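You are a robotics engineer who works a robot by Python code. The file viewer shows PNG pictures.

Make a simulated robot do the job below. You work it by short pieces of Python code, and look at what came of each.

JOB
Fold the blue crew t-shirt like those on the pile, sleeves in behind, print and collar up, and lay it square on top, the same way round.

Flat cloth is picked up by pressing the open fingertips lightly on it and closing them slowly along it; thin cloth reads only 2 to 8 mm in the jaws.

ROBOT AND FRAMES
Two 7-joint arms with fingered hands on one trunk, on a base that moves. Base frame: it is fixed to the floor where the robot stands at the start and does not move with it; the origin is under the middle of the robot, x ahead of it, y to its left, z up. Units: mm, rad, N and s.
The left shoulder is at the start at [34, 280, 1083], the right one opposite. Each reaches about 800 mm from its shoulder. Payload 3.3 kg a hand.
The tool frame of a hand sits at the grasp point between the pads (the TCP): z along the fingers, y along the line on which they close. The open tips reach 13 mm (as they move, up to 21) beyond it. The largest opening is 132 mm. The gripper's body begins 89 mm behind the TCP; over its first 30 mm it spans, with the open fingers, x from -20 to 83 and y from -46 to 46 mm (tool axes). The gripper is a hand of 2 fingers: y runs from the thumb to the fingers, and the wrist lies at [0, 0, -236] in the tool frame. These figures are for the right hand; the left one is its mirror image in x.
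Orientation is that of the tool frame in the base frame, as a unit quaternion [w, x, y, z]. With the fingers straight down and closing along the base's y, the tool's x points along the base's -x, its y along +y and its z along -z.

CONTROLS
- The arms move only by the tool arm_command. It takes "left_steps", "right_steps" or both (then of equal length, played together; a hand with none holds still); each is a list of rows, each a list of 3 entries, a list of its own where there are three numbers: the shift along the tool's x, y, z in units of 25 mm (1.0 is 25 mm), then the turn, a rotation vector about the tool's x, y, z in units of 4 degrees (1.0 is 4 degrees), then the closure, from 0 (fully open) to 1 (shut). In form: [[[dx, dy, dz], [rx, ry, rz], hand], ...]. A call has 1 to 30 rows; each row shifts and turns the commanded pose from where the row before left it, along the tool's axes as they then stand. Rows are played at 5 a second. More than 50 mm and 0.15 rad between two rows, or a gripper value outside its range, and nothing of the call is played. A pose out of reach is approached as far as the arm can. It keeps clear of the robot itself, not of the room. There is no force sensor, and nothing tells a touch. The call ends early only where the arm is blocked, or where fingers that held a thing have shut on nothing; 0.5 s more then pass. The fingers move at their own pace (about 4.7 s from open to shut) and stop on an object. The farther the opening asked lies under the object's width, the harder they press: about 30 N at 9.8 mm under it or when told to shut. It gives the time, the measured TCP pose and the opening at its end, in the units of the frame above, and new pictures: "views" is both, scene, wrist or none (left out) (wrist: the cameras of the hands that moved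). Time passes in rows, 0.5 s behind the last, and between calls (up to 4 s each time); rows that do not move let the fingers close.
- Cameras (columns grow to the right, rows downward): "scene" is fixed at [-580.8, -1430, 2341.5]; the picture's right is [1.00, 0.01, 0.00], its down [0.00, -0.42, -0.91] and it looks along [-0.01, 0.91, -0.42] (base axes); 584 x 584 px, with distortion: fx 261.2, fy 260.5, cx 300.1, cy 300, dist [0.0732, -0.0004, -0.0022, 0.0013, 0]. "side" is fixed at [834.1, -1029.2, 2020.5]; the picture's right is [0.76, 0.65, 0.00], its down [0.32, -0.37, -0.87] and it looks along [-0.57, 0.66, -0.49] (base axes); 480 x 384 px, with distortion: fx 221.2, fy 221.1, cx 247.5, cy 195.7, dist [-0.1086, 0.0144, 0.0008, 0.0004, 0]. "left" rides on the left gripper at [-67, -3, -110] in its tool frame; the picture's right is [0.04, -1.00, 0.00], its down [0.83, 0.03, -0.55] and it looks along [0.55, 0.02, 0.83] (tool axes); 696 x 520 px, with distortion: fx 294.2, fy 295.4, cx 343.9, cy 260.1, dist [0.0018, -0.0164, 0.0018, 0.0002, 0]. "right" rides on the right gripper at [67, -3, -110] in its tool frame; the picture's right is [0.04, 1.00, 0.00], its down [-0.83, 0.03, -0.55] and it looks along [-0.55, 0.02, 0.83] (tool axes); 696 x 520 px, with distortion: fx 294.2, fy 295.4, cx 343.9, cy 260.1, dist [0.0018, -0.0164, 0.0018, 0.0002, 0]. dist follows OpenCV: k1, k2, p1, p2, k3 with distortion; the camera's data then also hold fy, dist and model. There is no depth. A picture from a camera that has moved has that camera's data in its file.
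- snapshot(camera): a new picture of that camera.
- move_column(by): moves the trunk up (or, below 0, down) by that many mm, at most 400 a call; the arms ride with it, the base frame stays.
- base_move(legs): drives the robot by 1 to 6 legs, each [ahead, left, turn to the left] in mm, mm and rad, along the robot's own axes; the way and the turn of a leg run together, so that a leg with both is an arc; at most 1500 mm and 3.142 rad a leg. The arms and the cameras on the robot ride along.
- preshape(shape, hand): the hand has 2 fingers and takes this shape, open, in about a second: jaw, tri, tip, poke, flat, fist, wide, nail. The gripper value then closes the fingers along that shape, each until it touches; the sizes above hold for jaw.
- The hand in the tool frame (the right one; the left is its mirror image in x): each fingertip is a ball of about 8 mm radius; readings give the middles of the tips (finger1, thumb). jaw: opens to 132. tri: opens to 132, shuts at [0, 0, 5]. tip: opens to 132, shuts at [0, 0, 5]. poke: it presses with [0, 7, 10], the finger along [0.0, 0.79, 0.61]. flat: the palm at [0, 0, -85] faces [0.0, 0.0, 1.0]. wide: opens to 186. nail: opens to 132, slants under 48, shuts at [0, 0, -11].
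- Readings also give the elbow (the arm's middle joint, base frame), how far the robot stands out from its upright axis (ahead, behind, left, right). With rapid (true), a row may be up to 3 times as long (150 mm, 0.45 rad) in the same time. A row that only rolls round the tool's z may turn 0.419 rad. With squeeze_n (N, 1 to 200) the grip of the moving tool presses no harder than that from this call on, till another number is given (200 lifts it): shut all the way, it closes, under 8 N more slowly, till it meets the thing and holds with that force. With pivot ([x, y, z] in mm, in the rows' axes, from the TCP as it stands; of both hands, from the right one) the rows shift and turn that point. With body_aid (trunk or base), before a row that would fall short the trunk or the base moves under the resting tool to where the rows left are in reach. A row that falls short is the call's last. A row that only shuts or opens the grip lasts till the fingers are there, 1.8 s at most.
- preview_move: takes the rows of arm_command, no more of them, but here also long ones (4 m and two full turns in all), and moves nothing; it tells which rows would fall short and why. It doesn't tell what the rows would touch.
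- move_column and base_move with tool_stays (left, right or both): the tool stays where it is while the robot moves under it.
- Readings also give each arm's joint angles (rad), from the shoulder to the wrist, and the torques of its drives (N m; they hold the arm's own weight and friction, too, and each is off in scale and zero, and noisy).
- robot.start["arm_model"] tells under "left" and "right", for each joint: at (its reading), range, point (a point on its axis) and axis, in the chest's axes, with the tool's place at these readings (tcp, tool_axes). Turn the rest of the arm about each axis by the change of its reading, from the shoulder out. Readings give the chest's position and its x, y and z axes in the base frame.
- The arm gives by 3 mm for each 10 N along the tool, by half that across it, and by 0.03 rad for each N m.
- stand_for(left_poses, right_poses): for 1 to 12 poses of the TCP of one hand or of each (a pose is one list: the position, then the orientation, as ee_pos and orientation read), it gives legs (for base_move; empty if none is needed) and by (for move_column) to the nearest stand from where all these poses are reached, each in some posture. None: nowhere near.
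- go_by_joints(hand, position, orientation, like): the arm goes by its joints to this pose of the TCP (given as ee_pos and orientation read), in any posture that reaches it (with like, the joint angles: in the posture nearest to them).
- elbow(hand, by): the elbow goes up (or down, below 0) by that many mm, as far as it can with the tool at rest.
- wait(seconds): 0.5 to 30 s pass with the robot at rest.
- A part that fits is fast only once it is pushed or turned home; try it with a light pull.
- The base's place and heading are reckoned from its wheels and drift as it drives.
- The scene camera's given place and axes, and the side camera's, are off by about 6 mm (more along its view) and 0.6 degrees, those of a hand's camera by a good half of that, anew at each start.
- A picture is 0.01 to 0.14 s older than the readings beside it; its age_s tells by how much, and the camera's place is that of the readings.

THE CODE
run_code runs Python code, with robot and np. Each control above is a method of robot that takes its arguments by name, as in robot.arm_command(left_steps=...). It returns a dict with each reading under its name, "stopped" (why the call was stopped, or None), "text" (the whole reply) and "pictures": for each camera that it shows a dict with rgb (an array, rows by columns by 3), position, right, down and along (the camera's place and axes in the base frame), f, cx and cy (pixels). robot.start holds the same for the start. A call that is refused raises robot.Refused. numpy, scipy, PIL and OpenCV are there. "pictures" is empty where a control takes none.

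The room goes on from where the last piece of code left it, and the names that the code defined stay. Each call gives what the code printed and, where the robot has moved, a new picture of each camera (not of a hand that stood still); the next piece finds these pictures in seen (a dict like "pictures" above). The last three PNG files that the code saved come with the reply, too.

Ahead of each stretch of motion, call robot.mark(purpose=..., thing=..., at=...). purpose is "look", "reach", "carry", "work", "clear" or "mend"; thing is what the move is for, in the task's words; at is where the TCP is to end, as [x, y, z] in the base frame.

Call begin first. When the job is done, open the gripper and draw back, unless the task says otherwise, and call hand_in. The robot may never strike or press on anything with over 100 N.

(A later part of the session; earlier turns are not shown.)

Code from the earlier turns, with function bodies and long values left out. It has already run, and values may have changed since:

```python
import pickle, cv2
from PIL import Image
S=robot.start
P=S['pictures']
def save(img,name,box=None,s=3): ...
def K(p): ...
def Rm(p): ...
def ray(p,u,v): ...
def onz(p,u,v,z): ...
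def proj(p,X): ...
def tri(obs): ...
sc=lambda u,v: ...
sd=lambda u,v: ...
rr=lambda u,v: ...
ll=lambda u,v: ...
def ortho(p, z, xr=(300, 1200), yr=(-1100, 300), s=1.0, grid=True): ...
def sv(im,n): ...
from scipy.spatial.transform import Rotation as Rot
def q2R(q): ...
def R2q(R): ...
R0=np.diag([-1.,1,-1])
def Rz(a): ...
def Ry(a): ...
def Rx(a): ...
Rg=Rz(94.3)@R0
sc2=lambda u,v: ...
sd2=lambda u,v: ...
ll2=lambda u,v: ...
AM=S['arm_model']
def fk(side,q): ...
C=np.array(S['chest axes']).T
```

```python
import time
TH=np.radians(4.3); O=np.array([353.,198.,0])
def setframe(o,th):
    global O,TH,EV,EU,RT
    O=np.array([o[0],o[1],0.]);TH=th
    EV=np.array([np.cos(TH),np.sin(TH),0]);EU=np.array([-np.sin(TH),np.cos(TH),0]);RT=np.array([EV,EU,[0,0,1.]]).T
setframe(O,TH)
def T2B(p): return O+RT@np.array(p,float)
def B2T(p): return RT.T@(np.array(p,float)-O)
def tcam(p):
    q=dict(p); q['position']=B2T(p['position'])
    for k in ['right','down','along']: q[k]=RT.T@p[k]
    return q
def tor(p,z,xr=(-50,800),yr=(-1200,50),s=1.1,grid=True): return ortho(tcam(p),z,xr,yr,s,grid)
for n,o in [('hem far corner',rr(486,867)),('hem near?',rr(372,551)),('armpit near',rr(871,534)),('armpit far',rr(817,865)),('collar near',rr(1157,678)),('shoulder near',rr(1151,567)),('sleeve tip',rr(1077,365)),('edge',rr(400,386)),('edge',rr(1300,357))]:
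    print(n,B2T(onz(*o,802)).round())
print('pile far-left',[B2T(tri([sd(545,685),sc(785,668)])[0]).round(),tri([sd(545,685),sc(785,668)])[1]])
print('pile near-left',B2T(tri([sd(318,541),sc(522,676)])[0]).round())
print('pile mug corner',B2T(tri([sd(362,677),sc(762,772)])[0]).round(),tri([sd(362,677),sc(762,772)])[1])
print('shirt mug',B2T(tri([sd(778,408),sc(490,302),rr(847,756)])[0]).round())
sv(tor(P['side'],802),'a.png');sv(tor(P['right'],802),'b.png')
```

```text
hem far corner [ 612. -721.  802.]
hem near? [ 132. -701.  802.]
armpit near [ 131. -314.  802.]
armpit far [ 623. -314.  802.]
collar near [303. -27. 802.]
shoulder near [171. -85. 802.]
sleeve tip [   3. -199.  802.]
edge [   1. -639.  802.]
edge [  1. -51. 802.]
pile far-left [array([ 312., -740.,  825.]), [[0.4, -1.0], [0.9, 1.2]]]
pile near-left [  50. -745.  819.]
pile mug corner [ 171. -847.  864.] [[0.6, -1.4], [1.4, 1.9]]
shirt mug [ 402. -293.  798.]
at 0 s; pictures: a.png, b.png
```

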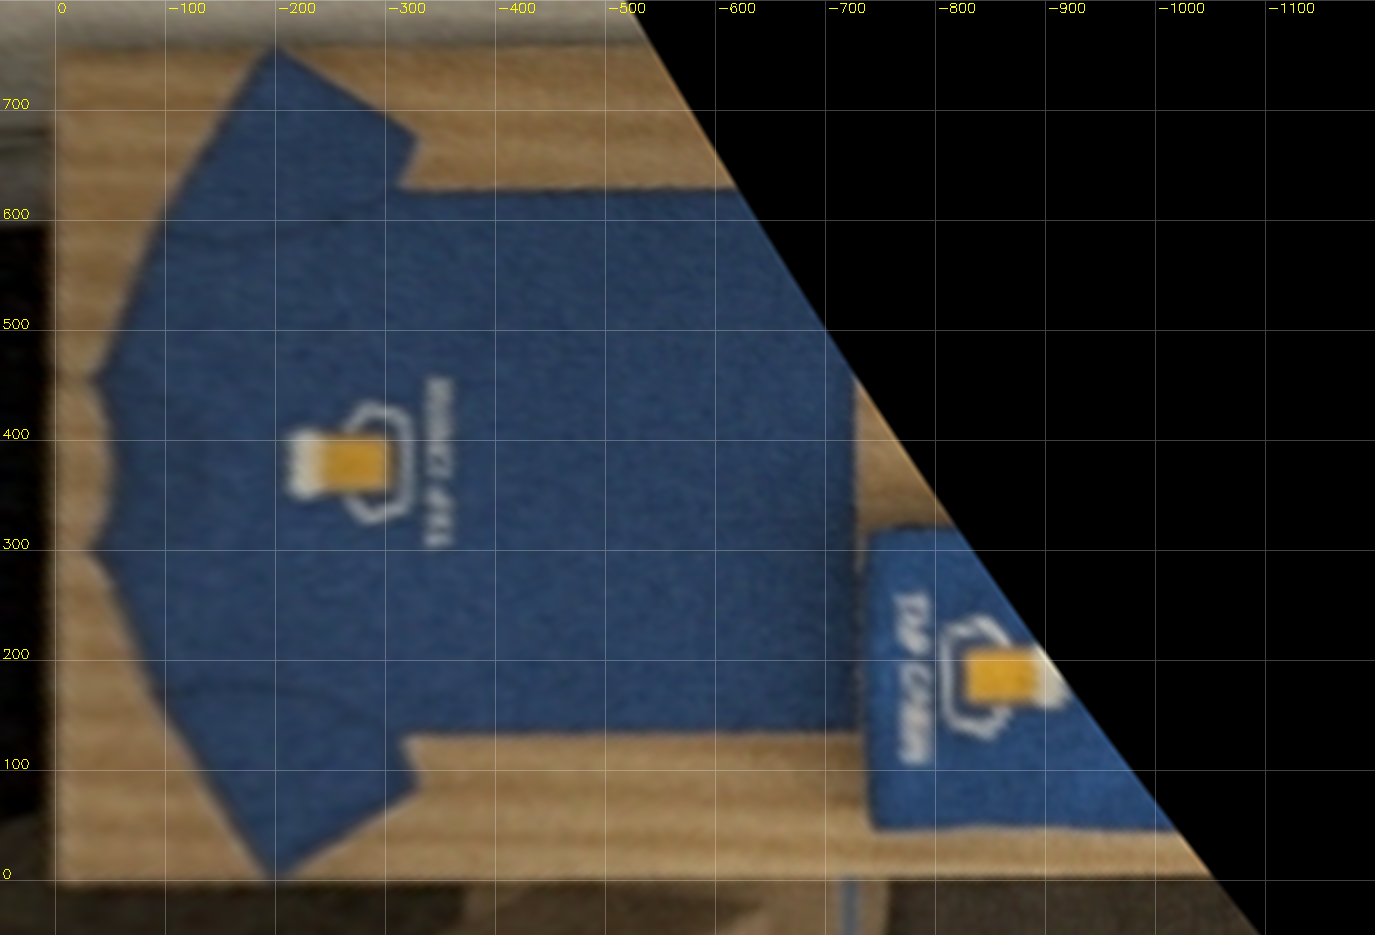

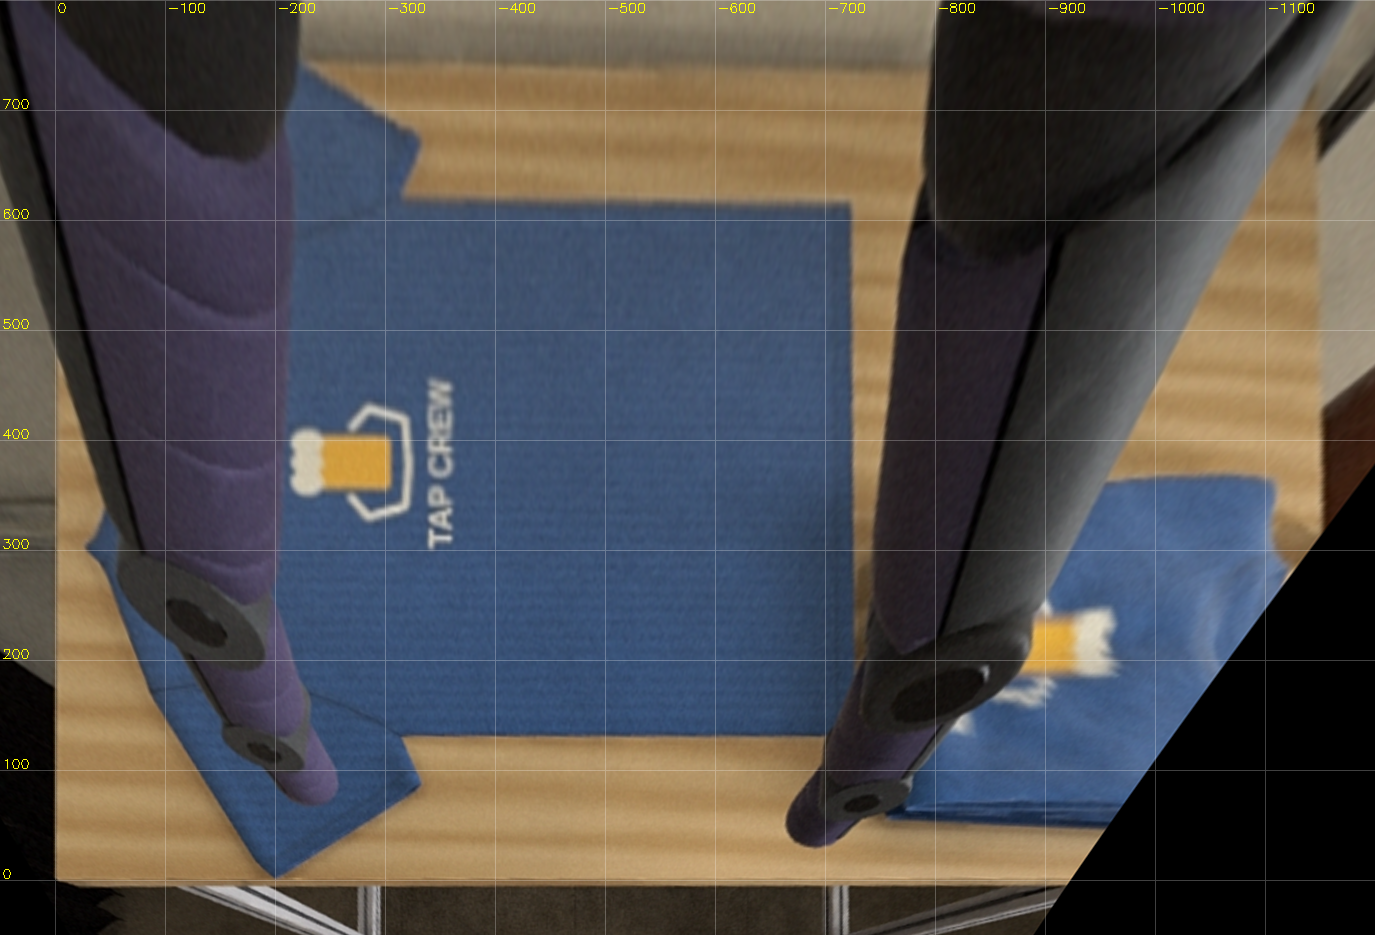

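```python
from scipy.optimize import least_squares
def ik(side,pT,RTt,base,h,q0,head=0):
    # pT,RTt in table frame; base=(v,u); h = chest height
    Rb=Rz(head); Cc=Rb@C; cp=np.array([base[0],base[1],h])+Rb@np.array([17.5,0,0])
    pc=Cc.T@(np.array(pT,float)-cp); Rc=Cc.T@RTt
    lo,hi=np.array(AM[side]['range']).T
    def f(q):
        p,R,_=fk(side,q)
        return np.r_[(p-pc),200*Rot.from_matrix(R@Rc.T).as_rotvec(),1.0*(q-q0)]
    r=least_squares(f,np.clip(q0,lo+0.021,hi-0.021),bounds=(lo+0.02,hi-0.02),max_nfev=60)
    return r.x,np.linalg.norm(r.fun[:6])
def ori(yaw=0,tv=0,tu=0):
    # table frame; yaw from start orientation; tv: fingers point to +v by tv deg; tu: fingers point to +u
    return Ry(-tv)@Rx(tu)@Rz(yaw)@R0
print(ori(0,30)[:,2],ori(0,0,30)[:,2])
for side,u in [('left',-85),('right',-705)]:
    q=np.array(S[side+'_joint angles'])
    for name,v,z,R,h in [('mid',350,950,ori(45 if side=='right' else 45,15),1083),('pre',480,860,ori(90,35),1083),('touch',500,830,ori(90,35),1083),('pinch',385,818,ori(90,0),1083),('lift',450,950,ori(90,20),1083),('lift2',560,1080,ori(90,55),1083),('hang',600,1325,ori(90,70),1333),('lay',400,1130,ori(90,40),1333),('lay',230,980,ori(90,20),1333),('lay end',55,830,ori(90,0),1333)]:
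        q,e=ik(side,[v,u,z],R,(-165,-395),h,q); print(side,name,q.round(2),round(e,1))
```

```text
[ 0.5        0.        -0.8660254] [ 0.         0.5       -0.8660254]
left mid [ 2.41  0.46 -2.35  1.48 -1.08  0.5  -1.4 ] 0.0
left pre [ 1.99  0.47 -2.2   1.22 -0.79  0.01 -0.74] 0.0
left touch [ 1.89  0.4  -2.22  1.06 -0.72  0.05 -0.78] 0.0
left pinch [ 1.86  0.09 -2.55  0.57 -1.16  0.91 -1.01] 0.3
left lift [ 2.13  0.21 -2.33  0.74 -1.13  0.62 -0.95] 0.0
left lift2 [ 2.21  0.34 -2.19  0.89 -0.75  0.13 -0.85] 0.0
left hang [ 2.1   0.41 -2.2   0.99 -0.44 -0.17 -0.85] 0.0
left lay [ 2.22  0.67 -2.32  1.82 -0.78 -0.28 -0.5 ] 0.0
left lay [ 2.02  0.73 -2.45  2.16 -0.8  -0.42 -0.32] 0.0
left lay end [ 1.52  0.68 -2.55  2.1  -0.61 -0.54 -0.39] 0.0
right mid [ 2.48  0.41 -2.51  1.51 -0.92  0.56  0.25] 0.0
right pre [ 2.11  0.37 -2.55  1.28 -0.54  0.12 -0.53] 0.0
right touch [ 1.99  0.32 -2.55  1.11 -0.5   0.16 -0.55] 0.0
right pinch [ 1.86  0.1  -2.55  0.56 -1.16  0.91 -1.02] 0.4
right lift [ 2.13  0.21 -2.33  0.74 -1.14  0.62 -0.96] 0.0
right lift2 [ 2.21  0.35 -2.19  0.88 -0.75  0.13 -0.86] 0.0
right hang [ 2.1   0.42 -2.2   0.99 -0.44 -0.17 -0.86] 0.0
right lay [ 2.21  0.68 -2.32  1.82 -0.78 -0.28 -0.51] 0.0
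right lay [ 2.02  0.75 -2.45  2.16 -0.8  -0.41 -0.34] 0.0
right lay end [ 1.52  0.69 -2.55  2.1  -0.61 -0.54 -0.4 ] 0.0
at 0 s; pictures: none, as the robot has not moved
```

```python
st=S
def legs_to(st,way):
    x,y,h=st['robot x, y, heading']; L=[]
    for (v,u,hd) in way:
        p=T2B([v,u,0]); th=TH+np.radians(hd); d=np.array([p[0]-x,p[1]-y]); dt=th-h
        a=h+dt/2; k=(dt/2)/np.sin(dt/2) if abs(dt)>1e-6 else 1
        L.append([float(k*(np.cos(a)*d[0]+np.sin(a)*d[1])),float(k*(-np.sin(a)*d[0]+np.cos(a)*d[1])),float(dt)])
        x,y,h=p[0],p[1],th
    return L
def show(r):
    print('t',r['t'],'stopped',r['stopped'],'base',B2T([*r['robot x, y, heading'][:2],0])[:2].round(1),round(np.degrees(r['robot x, y, heading'][2]-TH),2),'chest',r['chest position'],r['chest axes'][0])
    for s in ['left','right']:
        print(s,B2T(r[s+'_ee_pos']).round(1),'w',r[s+'_grip_width'],r[s+'_fingertips'],'q',r[s+'_joint angles'],'tq',r[s+'_joint torques'])
L=legs_to(st,[(-280,-395,0),(-168,-395,0)]);print(L)
robot.mark(purpose='reach',thing='blue crew t-shirt',at=T2B([515,-705,830]).tolist())
st=robot.base_move(legs=L); show(st); print(st['text'][:400])
pr=robot.snapshot(camera='right')['pictures']['right']; pl=robot.snapshot(camera='left')['pictures']['left']
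P1={'right':pr,'left':pl}
sv(tor(pr,802),'a.png'); sv(tor(pr,828,(0,400),(-1150,-700),2.5),'b.png')
```

```text
[[94.67176359726041, -218.98862360442064, 0.07404915783575616], [112.0, 2.3092638912203256e-14, 0.0]]
t 2.9 stopped None base [-167.3 -394.6] -0.06 chest [231.6, -209.8, 1083.1] [0.9948, 0.073, -0.0706]
left [ 173.3 -354.1 1084.9] w 132.0 [[-0.2, 73.5, 5.7], [0.1, -74.5, 5.2]] q [2.775, -0.218, -2.119, 1.237, -1.288, 1.299, -1.833] tq [7.52, 6.13, 1.43, -3.89, 0.03, 0.14, -0.13]
right [ 150.9 -651.  1063.8] w 132.0 [[0.0, 74.0, 4.7], [0.0, -73.5, 5.6]] q [2.859, 0.461, -2.157, 1.857, -1.403, 1.016, 1.148] tq [5.42, -2.1, 2.25, -5.15, 0.08, -0.11, -0.01]
t: 2.9
left_ee_pos: [552.4, -142.1, 1084.9]
left_orientation: [-0.001, -0.037, 0.999, 0.002]
left_grip_width: 132.0
left_shape: jaw
left_fingertips: [[-0.2, 73.5, 5.7], [0.1, -74.5, 5.2]]
left_joint angles: [2.775, -0.218, -2.119, 1.237, -1.288, 1.299, -1.833]
left_joint torques: [7.52, 6.13, 1.43, -3.89, 0.03, 0.14, -0.13]
left_elbow: [365.0, -4.0, 1330.0]
right_ee_pos: [552.3, -439.9, 1063.8]
ri
at 3 s; pictures: scene, right, left, side, a.png, b.png
```

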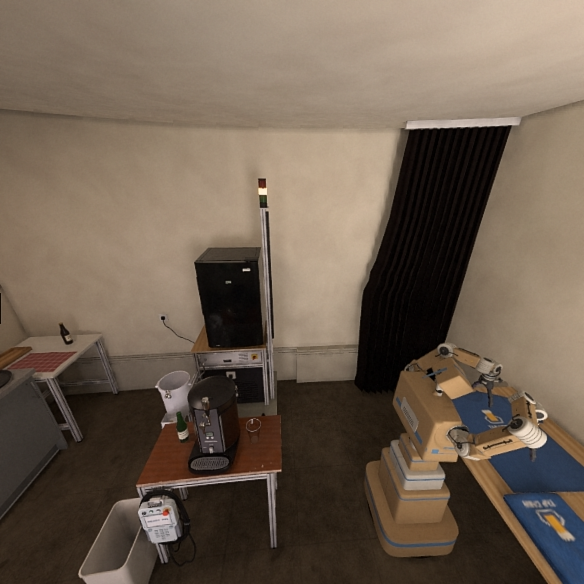

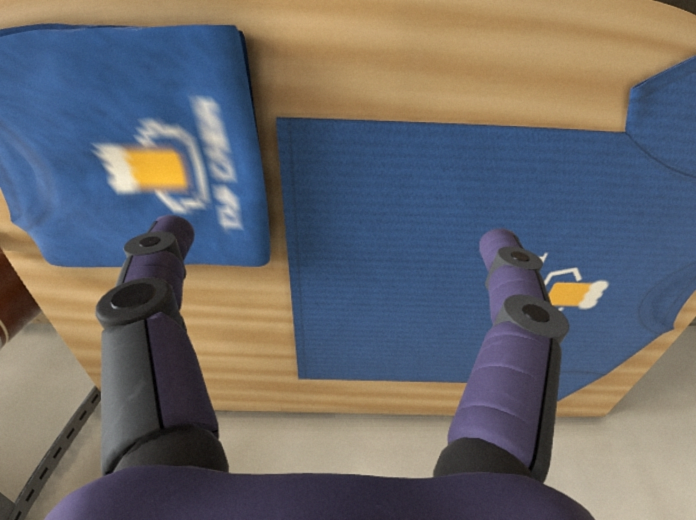

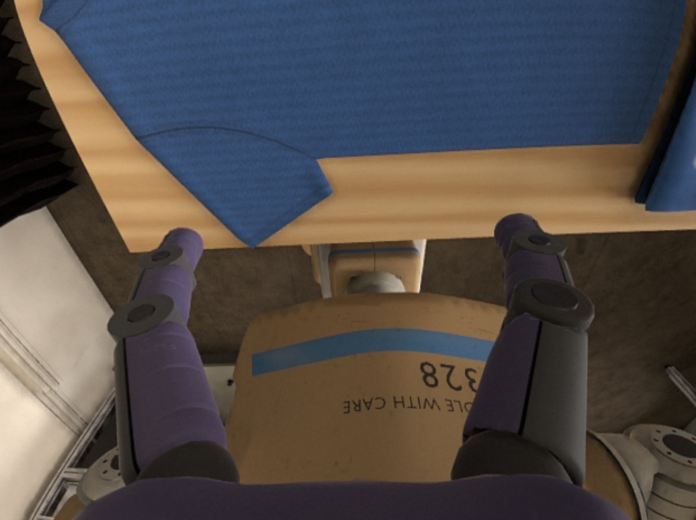

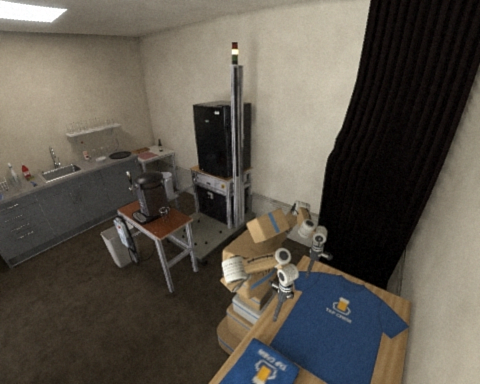

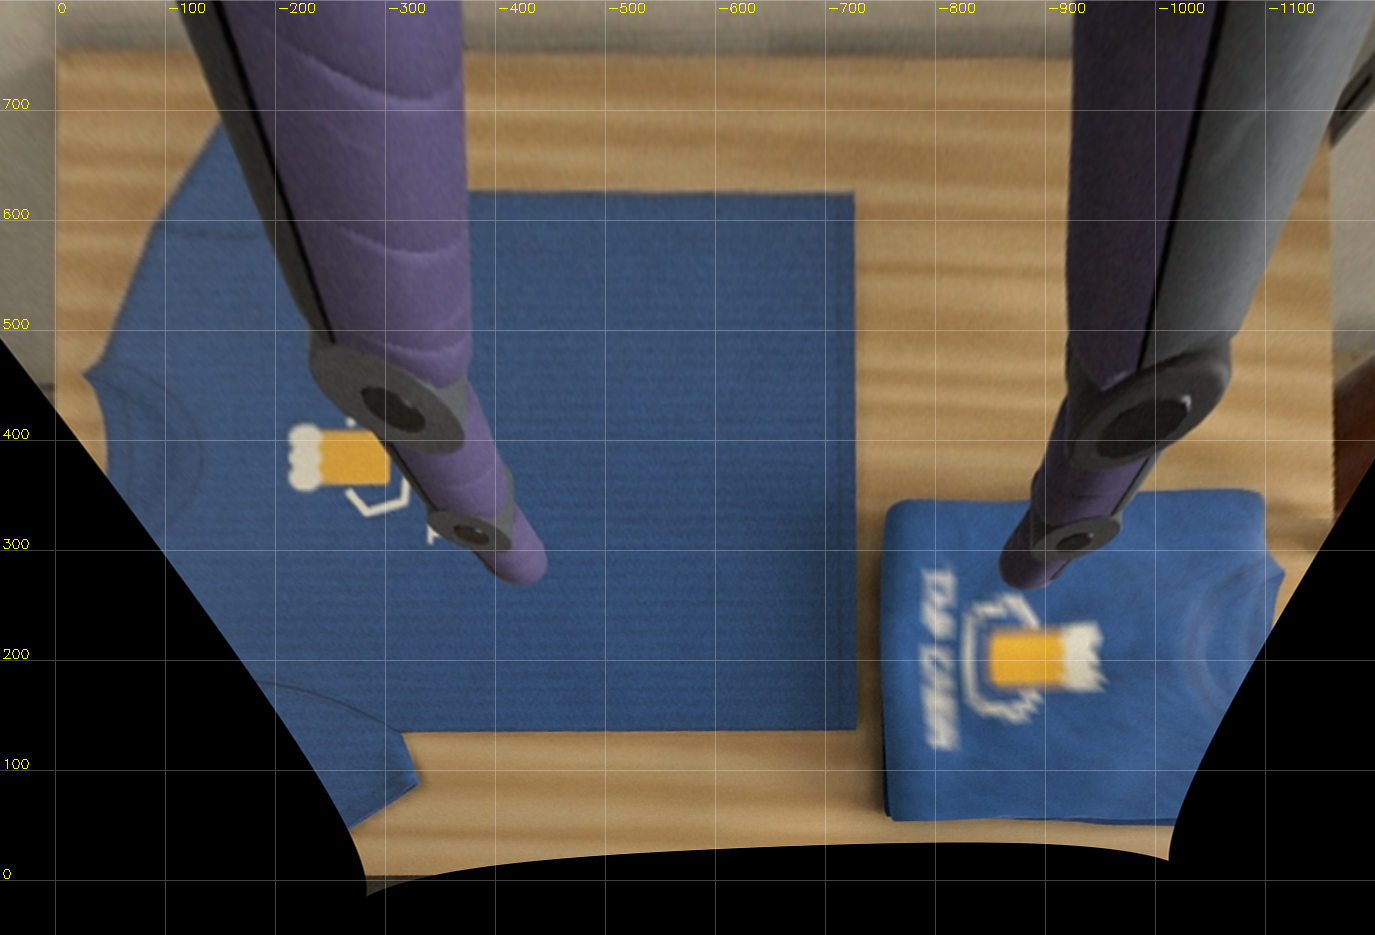

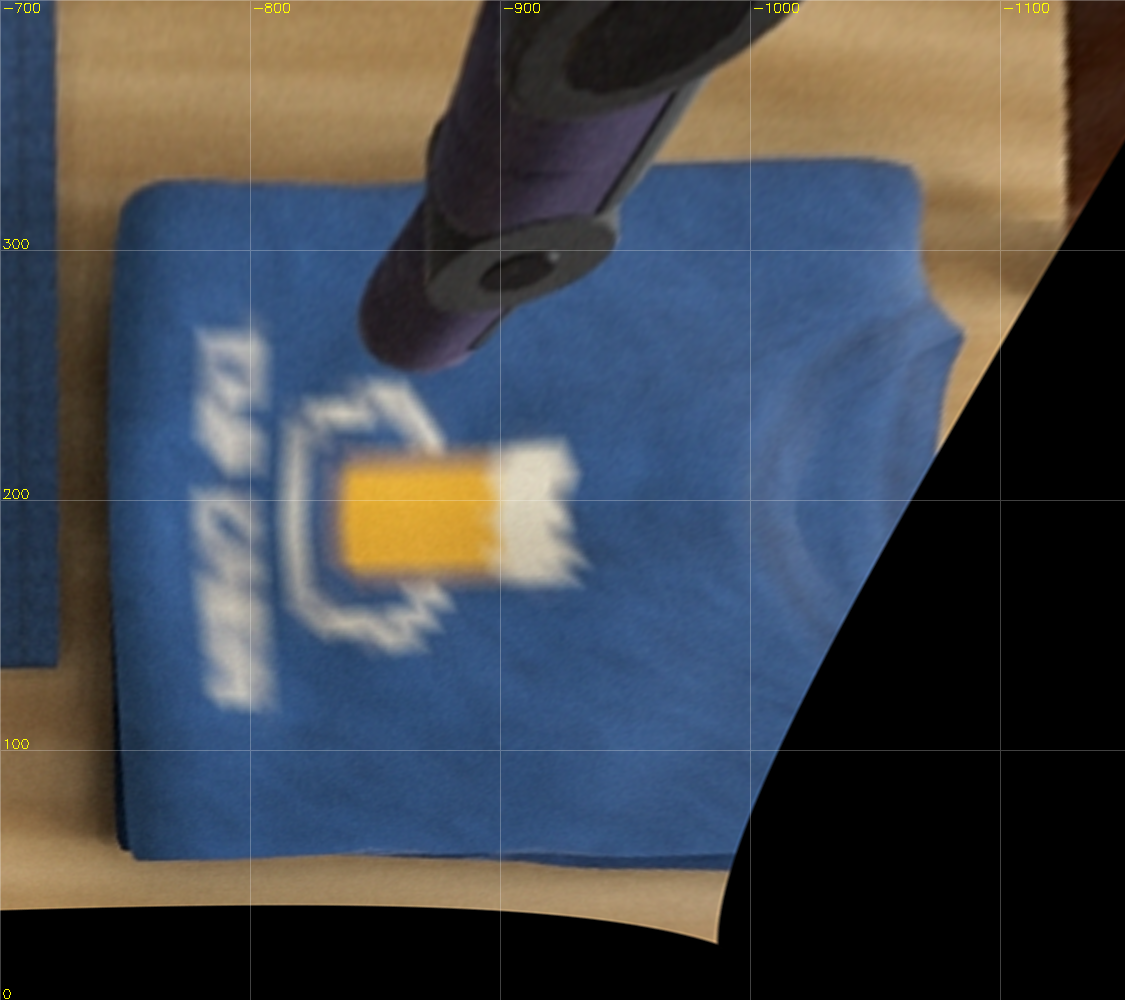

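```python
from scipy.spatial.transform import Slerp
cmd={}
def sync(st,keepg=True):
    for s in ['left','right']:
        g=cmd[s][2] if (s in cmd and keepg) else 0.
        cmd[s]=(B2T(st[s+'_ee_pos']),RT.T@q2R(st[s+'_orientation']),g)
sync(st)
def rows_for(s,poses):
    p,R,g=cmd[s]; rows=[]
    for (p2,R2,g2) in poses:
        d=R.T@(np.array(p2,float)-p); rv=Rot.from_matrix(R.T@R2).as_rotvec()
        assert np.linalg.norm(d)<49.9 and np.linalg.norm(rv)<0.149,(s,np.linalg.norm(d),np.linalg.norm(rv))
        rows.append([(d/25).tolist(),(np.degrees(rv)/4).tolist(),float(g2)]); p,R=np.array(p2,float),R2
    return rows
def path(s,ways,n,ease=True,start=None):
    # smooth path through waypoints (p,R,g), n rows
    from scipy.interpolate import PchipInterpolator
    W=[start or cmd[s]]+[(np.array(w[0],float),w[1],w[2]) for w in ways]
    d=[0]
    for a,b in zip(W,W[1:]): d.append(d[-1]+max(np.linalg.norm(b[0]-a[0]),300*Rot.from_matrix(a[1].T@b[1]).magnitude(),1e-3))
    d=np.array(d)/d[-1]; t=np.arange(1,n+1)/n
    if ease: t=0.5*t+0.5*(1-np.cos(np.pi*t))/2
    t=np.clip(t,0,1)
    pp=PchipInterpolator(d,np.array([w[0] for w in W]))(t); RR=Slerp(d,Rot.from_matrix([w[1] for w in W]))(t).as_matrix(); gg=np.interp(t,d,[w[2] for w in W])
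    return [(pp[i],RR[i],gg[i]) for i in range(n)]
def prev(L=None,Rr=None):
    kw={}
    if L: kw['left_steps']=rows_for('left',L)
    if Rr: kw['right_steps']=rows_for('right',Rr)
    print(robot.preview_move(**kw)['text'])
def go(L=None,Rr=None,quiet=False,**k):
    global st
    kw=dict(k)
    if L: kw['left_steps']=rows_for('left',L)
    if Rr: kw['right_steps']=rows_for('right',Rr)
    st=robot.arm_command(**kw)
    if L: cmd['left']=(np.array(L[-1][0],float),L[-1][1],L[-1][2])
    if Rr: cmd['right']=(np.array(Rr[-1][0],float),Rr[-1][1],Rr[-1][2])
    if not quiet: show(st)
    for s in ['left','right']:
        e=B2T(st[s+'_ee_pos'])-cmd[s][0]; a=np.degrees(Rot.from_matrix(RT.T@q2R(st[s+'_orientation'])@cmd[s][1].T).as_rotvec())
        print('  err',s,e.round(1),a.round(2))
    return st
def tips(st,s):
    return [(B2T(st[s+'_ee_pos'])+RT.T@q2R(st[s+'_orientation'])@np.array(t)).round(1) for t in st[s+'_fingertips']]
G=1-50/132
R30=ori(90,30)
def tcp_for(tipT,R,tip): return np.array(tipT,float)-R@np.array(tip,float)
pL=tcp_for([484,-85,802+8+25],R30,[0,33,12]); pR=tcp_for([484,-706,802+8+25],R30,[0,33,12])
print(pL,pR)
Lp=path('left',[([400,-170,990],ori(55,18),G),(pL,R30,G)],18); Rp=path('right',[([390,-690,975],ori(55,18),G),(pR,R30,G)],18)
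prev(Lp,Rp)
```

```text
[506.57883832 -85.         861.89230485] [ 506.57883832 -706.          861.89230485]
every row is in reach
left fingertips at the last pose, as now bent (base frame): [[804.0, 147.0, 820.0], [933.0, 157.0, 894.0]]
right fingertips at the last pose, as now bent (base frame): [[850.0, -472.0, 821.0], [978.0, -463.0, 894.0]]
at 3 s; pictures: scene, side
```

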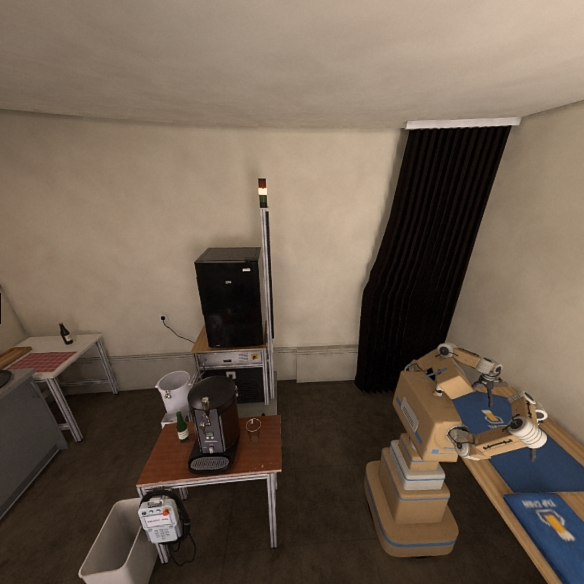

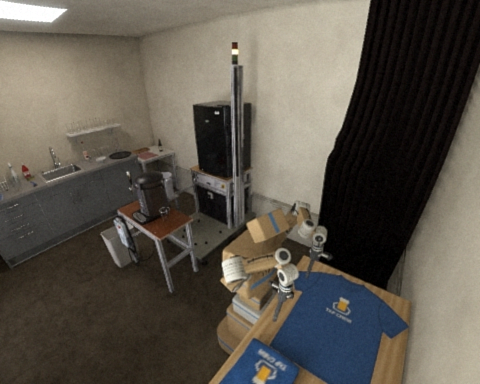

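```python
robot.mark(purpose='reach',thing='blue crew t-shirt, far fold line at shoulder and hem',at=T2B(pR).tolist())
go(Lp,Rp,views='wrist')
for s in ['left','right']: print(tips(st,s))
P2=st['pictures']
sv(tor(P2['left'],802,(250,750),(-500,30),2),'a.png'); sv(tor(P2['right'],802,(250,750),(-830,-300),2),'b.png')
```

```text
t 7.6 stopped None base [-167.7 -394.6] -0.06 chest [234.5, -208.3, 1083.8] [0.9946, 0.0729, -0.0734]
left [507.3 -84.7 861.1] w 50.2 [[-0.3, 32.3, 4.9], [0.3, -34.3, 4.8]] q [1.892, 0.305, -2.143, 0.771, -0.904, 0.244, -0.941] tq [15.29, -0.38, 3.55, -2.35, 0.73, -0.05, -0.1]
right [ 507.  -706.2  861.7] w 49.0 [[-0.3, 32.5, 5.0], [0.3, -32.9, 4.7]] q [1.895, 0.288, -2.168, 0.764, -0.895, 0.262, -0.918] tq [12.78, -1.43, 2.68, -3.73, 0.45, -0.21, -0.04]
  err left [ 0.7  0.3 -0.8] [-0.09 -0.02 -0.21]
  err right [ 0.4 -0.2 -0.2] [ 0.07  0.13 -0.17]
[array([481.8, -84.3, 840.7]), array([539.4, -85.1, 874.1])]
[array([ 481.3, -705.8,  841.2]), array([ 537.8, -706.6,  874. ])]
at 8 s; pictures: scene, right, left, side, a.png, b.png
```

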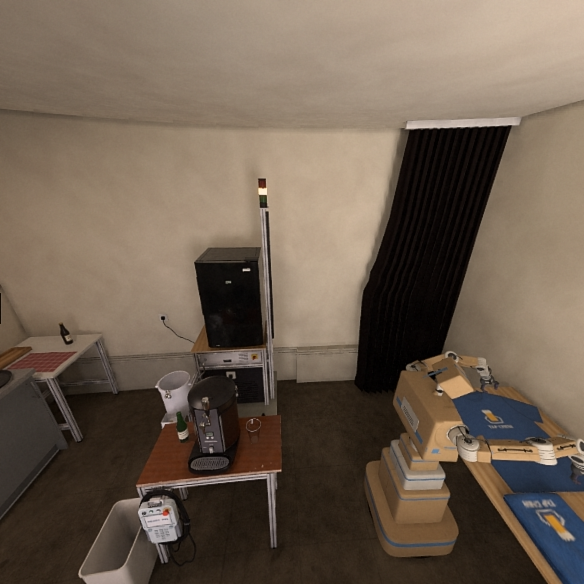

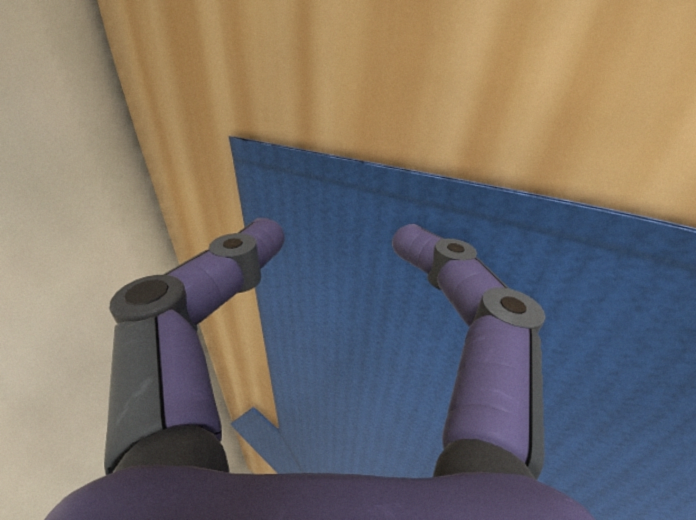

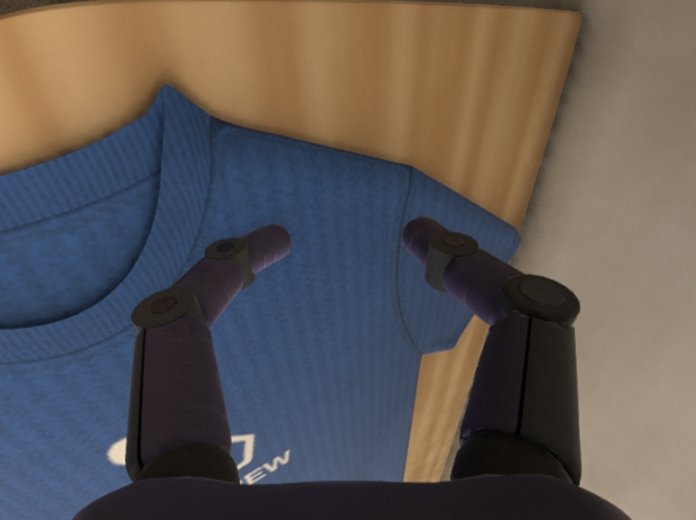

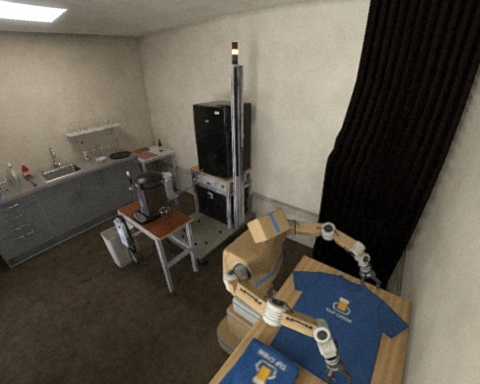

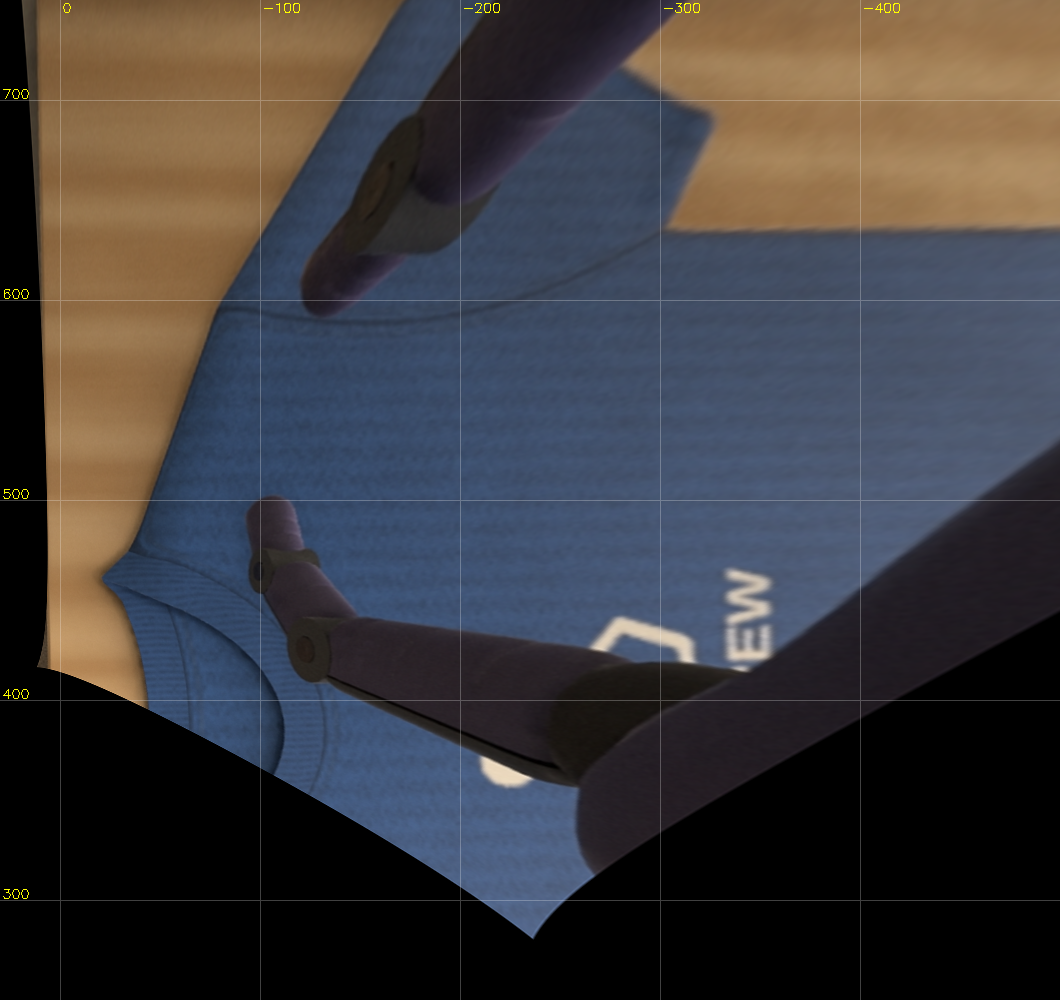

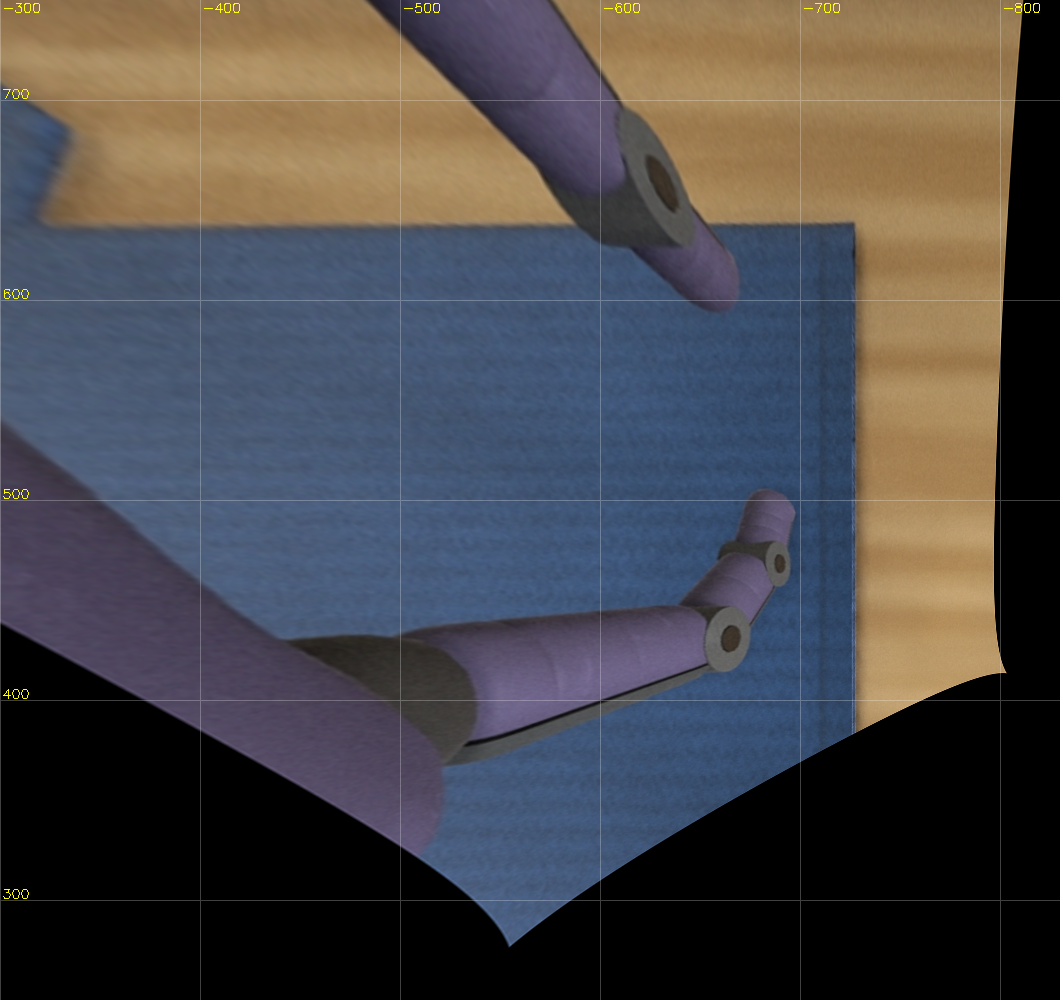

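```python
def toolpt(st,s,p,u,v,x):
    R=q2R(st[s+'_orientation']);t=np.array(st[s+'_ee_pos'])
    o=R.T@(p['position']-t);d=R.T@ray(p,u,v); return (o+d*(x-o[0])/d[0]).round(1)
p=P2['right']
for n,u,v,x in [('tip',410,241,0),('dip',455,247,9),('dip edge',473,247,9),('pip',512,305,10),('pip edge',544,308,10),('thumb tip',265,236,0),('tdip',233,243,9),('tpip',147,291,11)]:
    print(n,toolpt(st,'right',p,u,v,x))
def crop(p,u,v,r=20,s=8):
    im=cv2.warpAffine(np.ascontiguousarray(p['rgb']),np.array([[s,0,-(u-r)*s],[0,s,-(v-r)*s]],float),(2*r*s,2*r*s),flags=cv2.INTER_CUBIC)
    cv2.drawMarker(im,(r*s,r*s),(255,0,0),0,12,1); return im
OBS={'hemfar':[('R0',243,433.5),('R1',298,379),('R2',229.5,136.5)],
'hemnear':[('R1',276,117),('L1',639,143)],
'armfar':[('R0',408.5,432),('R2',252,406),('L2',421,354)],
'slvlowfar':[('R0',401,442.5),('R2',232,422),('L2',453,348)],
'armnear':[('R0',435.5,267),('R1',626,131.5),('L1',316,158.5)],
'slvlownear':[('R0',427.5,243),('R1',629,88),('L1',333,190)],
'tipnear':[('R0',538.5,182.5),('L0',381,98),('L1',254,246.5)],
'colfar':[('R1',672,332),('L2',167,84)],
'colnear':[('R0',578.5,339),('L1',40,21)],
'shnear':[('R0',575.5,283.5),('L1',136,138)]}
PC={'R0':P['right'],'L0':P['left'],'R1':P1['right'],'L1':P1['left'],'R2':P2['right'],'L2':P2['left']}
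ims=[]
for k,o in OBS.items():
    for c,u,v in o:
        im=crop(PC[c],u,v,12,8); cv2.putText(im,k+' '+c,(2,14),0,0.5,(255,255,0),1); ims.append(im)
while len(ims)%7: ims.append(np.zeros_like(ims[0]))
sv(np.vstack([np.hstack(ims[i:i+7]) for i in range(0,len(ims),7)]),'a.png')
```

```text
tip [ 0.  30.6  9.3]
dip [  9.   43.3 -10. ]
dip edge [ 9.  50.6 -9.5]
pip [ 10.   49.2 -44.1]
pip edge [ 10.   58.4 -45. ]
thumb tip [  0.  -36.2   9.2]
tdip [  9.  -42.3 -12.8]
tpip [ 11.  -56.7 -44. ]
at 8 s; pictures: a.png
```

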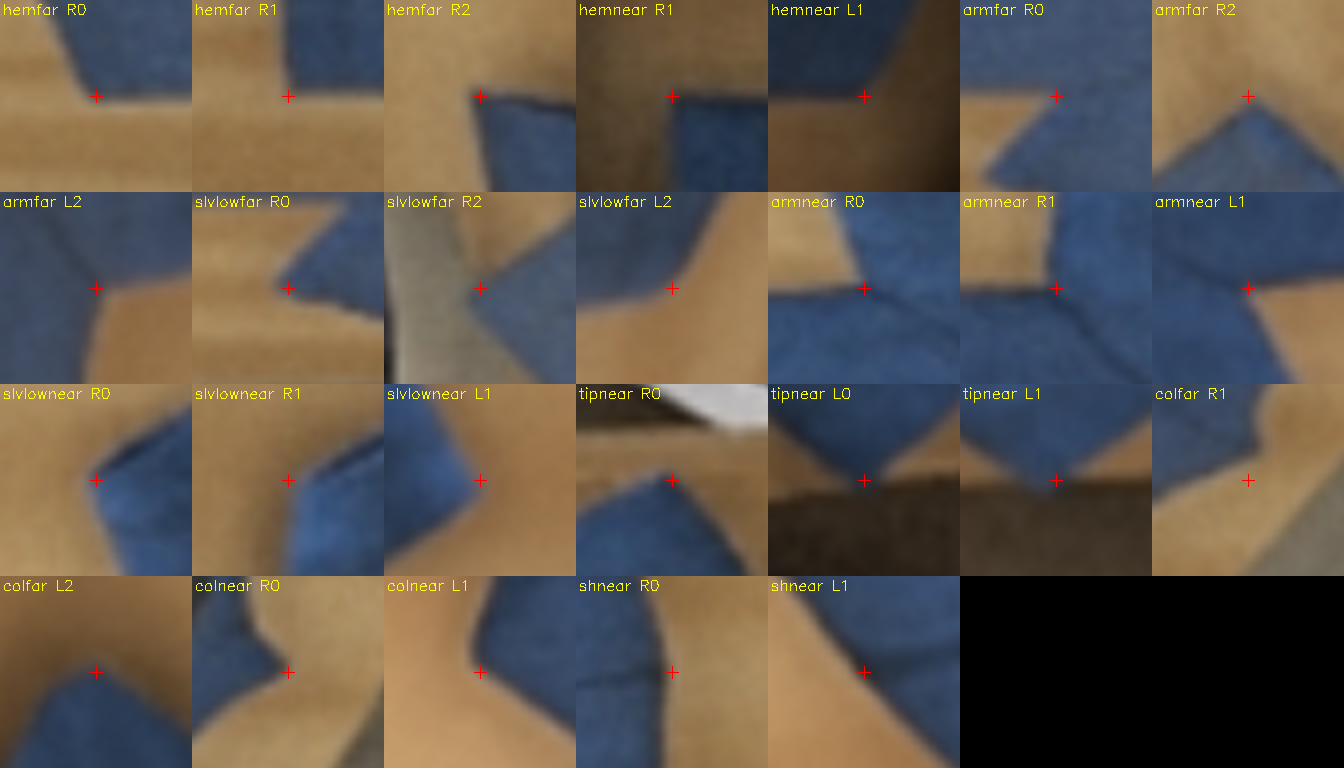

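```python
OBS={'hemfar':[('R0',242.5,433.7),('R1',297.5,379),('R2',228.5,136)],
'hemnear':[('R1',276,116.7),('L1',639,143)],
'armfar':[('R0',409,431.7),('L2',422,354.5)],
'slvlowfar':[('R0',399.5,442.5),('R2',230.5,423.5)],
'armnear':[('R0',435.5,266.7),('R1',624.8,131.3),('L1',316.5,158.7)],
'tipnear':[('R0',537.5,181.3),('L0',380.8,99.7),('L1',253,248.3)],
'colfar':[('R1',673.7,328.5),('L2',167,82)],
'colnear':[('R0',578.5,338.7),('L1',38.7,20.5)],
'shnear':[('R0',574.5,283.5),('L1',135,137.5)]}
def adj(p,e,b=None):
    q=dict(p); M=Rm(p).T; M2=M@Rot.from_rotvec(e[:3]).as_matrix(); pos=p['position']+M@e[3:6]
    if b is not None:
        Rb=Rz(np.degrees(b[2])); c=np.array([218,-208,0.]); M2=Rb@M2; pos=Rb@(pos-c)+c+[b[0],b[1],0]
    q['position']=pos;q['right'],q['down'],q['along']=M2.T; return q
names=list(OBS)
x0=np.r_[np.zeros(15),802,np.concatenate([onz(PC[OBS[n][0][0]],*OBS[n][0][1:],802) for n in names])]
def res(x):
    r=[x[0:3]/0.004,x[3:6]/2,x[6:9]/0.004,x[9:12]/2,x[12:14]/5,[x[14]/0.008]]
    for i,n in enumerate(names):
        X=x[16+3*i:19+3*i]; r.append([(X[2]-x[15])/1.5])
        for c,u,v in OBS[n]:
            q=adj(PC[c],x[0:6] if c[0]=='R' else x[6:12],x[12:15] if c[1]=='0' else None)
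            r.append((proj(q,X)[0]-[u,v])/0.6)
    return np.concatenate(r)
s_=least_squares(res,x0,x_scale='jac');x=s_.x
cov=np.linalg.inv(s_.jac.T@s_.jac)
print(x[:16].round(4),np.sqrt(cov[15,15]),np.abs(s_.fun).max(),np.sqrt((s_.fun**2).mean()))
for i,n in enumerate(names): print(n,B2T(x[16+3*i:19+3*i]).round(1))
CE={'right':x[0:6].copy(),'left':x[6:12].copy()}
```

```text
[-1.100000e-02  2.440000e-02 -6.700000e-03 -2.303900e+00  7.303000e+00
  8.852300e+00 -2.600000e-03 -3.700000e-03 -3.500000e-03  2.706000e+00
  1.814800e+00 -5.272400e+00  5.101300e+00 -6.611700e+00 -1.600000e-03
  8.160834e+02] 1.7555101108759579 8.886924563066904 2.51672090812635
hemfar [ 625.8 -714.7  809.1]
hemnear [ 149.9 -719.3  818.8]
armfar [ 633.6 -300.8  810.3]
slvlowfar [ 684.6 -320.3  825.5]
armnear [ 141.1 -317.4  814.7]
tipnear [  12.5 -208.3  815.5]
colfar [460.2 -19.1 816.7]
colnear [304.7 -32.9 817.5]
shnear [177.4 -93.8 816.7]
at 8 s; pictures: none, as the robot has not moved
```

```python
for i,n in enumerate(names):
    X=x[16+3*i:19+3*i]
    for c,u,v in OBS[n]:
        q=adj(PC[c],x[0:6] if c[0]=='R' else x[6:12],x[12:15] if c[1]=='0' else None)
        print(n,c,(proj(q,X)[0]-[u,v]).round(1),B2T(onz(PC[c],u,v,802)).round(1),B2T(onz(PC[c],u,v,810)).round(1))
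for c,p in PC.items(): print(c,B2T(p['position']).round(1),(RT.T@p['along']).round(4),(RT.T@p['right']).round(4),p['age_s'],p['f'],p['cx'],p['cy'])
a=robot.snapshot(camera='left')['pictures']['left'];b=robot.snapshot(camera='right')['pictures']['right']
print(np.abs(a['rgb'].astype(float)-P2['left']['rgb']).mean(),B2T(a['position']),B2T(b['position']))
sv(tor(P1['left'],802,(-50,400),(-850,50),1.5),'a.png')
```

```text
hemfar R0 [-2.7  0.1] [ 613.8 -721.7  802. ] [ 597.7 -715.7  810. ]
hemfar R1 [-1.7 -2.4] [ 626.5 -727.3  802. ] [ 614.8 -725.8  810. ]
hemfar R2 [-1.2  1.4] [ 638.6 -726.9  802. ] [ 629.2 -729.3  810. ]
hemnear R1 [-0.7  0.1] [ 136.6 -727.8  802. ] [ 135.5 -726.2  810. ]
hemnear L1 [-0.8 -0.2] [ 145.8 -731.9  802. ] [ 147.8 -724.3  810. ]
armfar R0 [ 1.2 -0.7] [ 620.8 -312.3  802. ] [ 604.6 -315.2  810. ]
armfar L2 [0.9 1. ] [ 635.9 -303.1  802. ] [ 626.6 -288.5  810. ]
slvlowfar R0 [1.9 5.3] [ 673.6 -331.9  802. ] [ 656.2 -334.4  810. ]
slvlowfar R2 [ 4.1 -3.1] [ 766.3 -205.6  802. ] [ 750.3 -234.8  810. ]
armnear R0 [-0.2  0.4] [ 130.9 -313.9  802. ] [ 125.2 -316.7  810. ]
armnear R1 [0.1 0. ] [ 133.9 -313.7  802. ] [ 132.9 -321.1  810. ]
armnear L1 [-0.1  0.2] [ 139.3 -315.9  802. ] [ 141.4 -316.8  810. ]
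tipnear R0 [ 1.  -0.1] [   1.5 -200.1  802. ] [  -1.4 -205.4  810. ]
tipnear L0 [0.6 0. ] [   6.6 -200.2  802. ] [   7.4 -199.5  810. ]
tipnear L1 [ 0.4 -0.9] [   6.8 -203.7  802. ] [  11.5 -206.8  810. ]
colfar R1 [-0.5  0.4] [460.  -24.1 802. ] [451.9 -37.7 810. ]
colfar L2 [-0.1 -0. ] [461.7 -20.2 802. ] [461.4 -20.1 810. ]
colnear R0 [-0.4 -0.7] [302.6 -26.7 802. ] [293.2 -35.7 810. ]
colnear L1 [-0.3 -0.1] [305.9 -25.2 802. ] [304.6 -32.  810. ]
shnear R0 [-0.2 -0.2] [171.7 -85.9 802. ] [165.2 -93.7 810. ]
shnear L1 [-0.1 -0. ] [175.9 -87.8 802. ] [177.3 -93.3 810. ]
R0 [-131.2 -446.  1171.9] [ 0.5518 -0.0172 -0.8338] [0.0359 0.9994 0.0031] 0.023 294.2 343.9 260.1
L0 [  46.5 -162.7 1193.8] [-0.5517  0.067  -0.8313] [-0.1143 -0.9934 -0.0041] 0.028 294.2 343.9 260.1
R1 [  84.1 -653.5 1172.9] [ 0.5532  0.0244 -0.8327] [-0.0373  0.9992  0.0046] 0.023 294.2 343.9 260.1
L1 [ 240.7 -358.1 1195.2] [-0.5537  0.0273 -0.8323] [-0.0414 -0.9991 -0.0052] 0.028 294.2 343.9 260.1
R2 [ 454.7 -773.2  957.3] [ 0.3977  0.5544 -0.7311] [-0.866  -0.0362 -0.4986] 0.021 294.2 343.9 260.1
L2 [454.8 -18.1 958. ] [ 0.3958 -0.5526 -0.7334] [ 0.8651 -0.0435  0.4996] 0.027 294.2 343.9 260.1
2.220220859121721 [454.82667474 -18.05314218 958.        ] [ 454.70865349 -773.16984579  957.3       ]
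at 8 s; pictures: a.png
```

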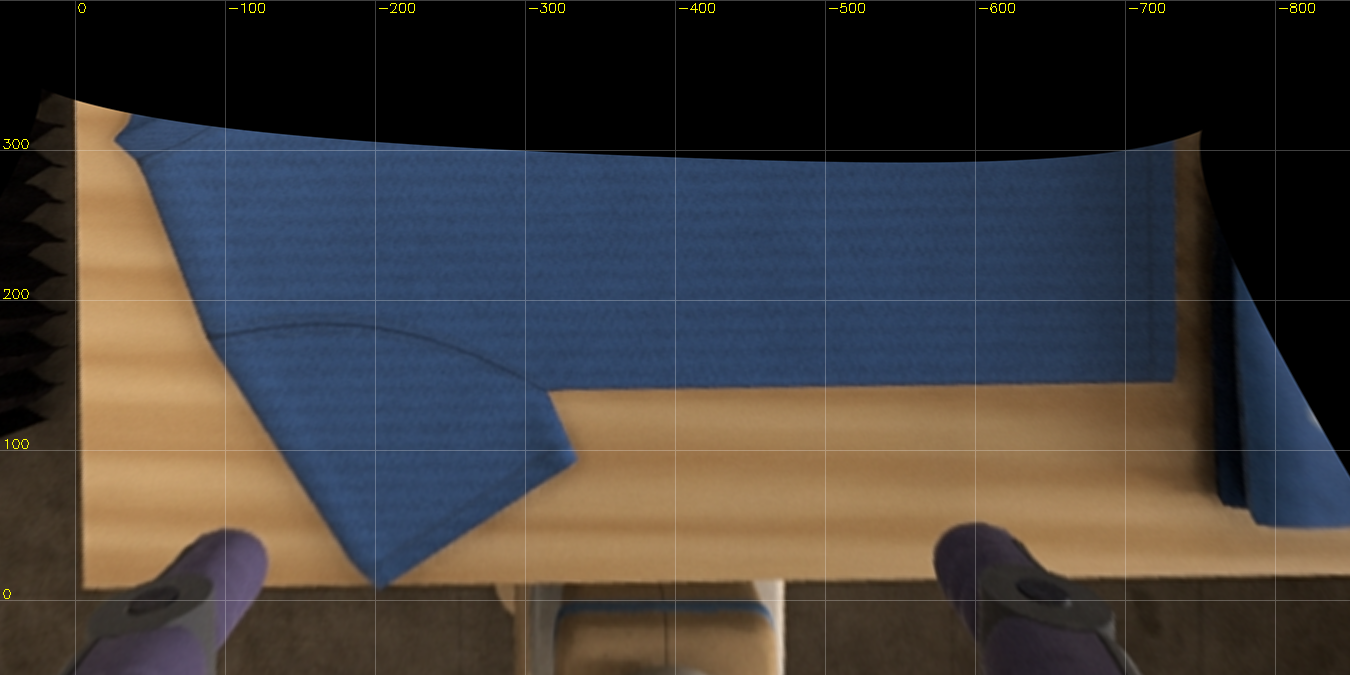

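```python
del OBS['slvlowfar']
OBS['tabcorner']=[('R0',683.7,177.3),('L0',217,122),('L1',128,252)]
del OBS['tabcorner']
names=list(OBS)
x0=np.r_[np.zeros(15),802,np.concatenate([onz(PC[OBS[n][0][0]],*OBS[n][0][1:],802) for n in names])]
s_=least_squares(res,x0,x_scale='jac');x=s_.x
cov=np.linalg.inv(s_.jac.T@s_.jac)
np.set_printoptions(suppress=True,linewidth=160)
print(x[:16].round(4),np.sqrt(cov[15,15]),np.abs(s_.fun).max(),np.sqrt((s_.fun**2).mean()))
for i,n in enumerate(names): print(n,B2T(x[16+3*i:19+3*i]).round(1))
CE={'right':x[0:6].copy(),'left':x[6:12].copy()}
```

```text
[ -0.0062  -0.0005  -0.0067   1.9214   1.5848   0.1482  -0.0041  -0.0055   0.0022  -0.5485   1.0925   0.8228   0.804   -2.4012   0.0035 802.0105] 1.9020534156817706 1.6765089084973617 0.5425704390449619
hemfar [ 637.6 -723.6  801.7]
hemnear [ 141.2 -727.5  802.6]
armfar [ 633.1 -305.6  801.6]
armnear [ 136.  -313.   801.7]
tipnear [   3.8 -200.1  801.7]
colfar [460.6 -21.7 802.6]
colnear [304.7 -23.2 802.3]
shnear [174.  -84.4 801.9]
at 8 s; pictures: none, as the robot has not moved
```

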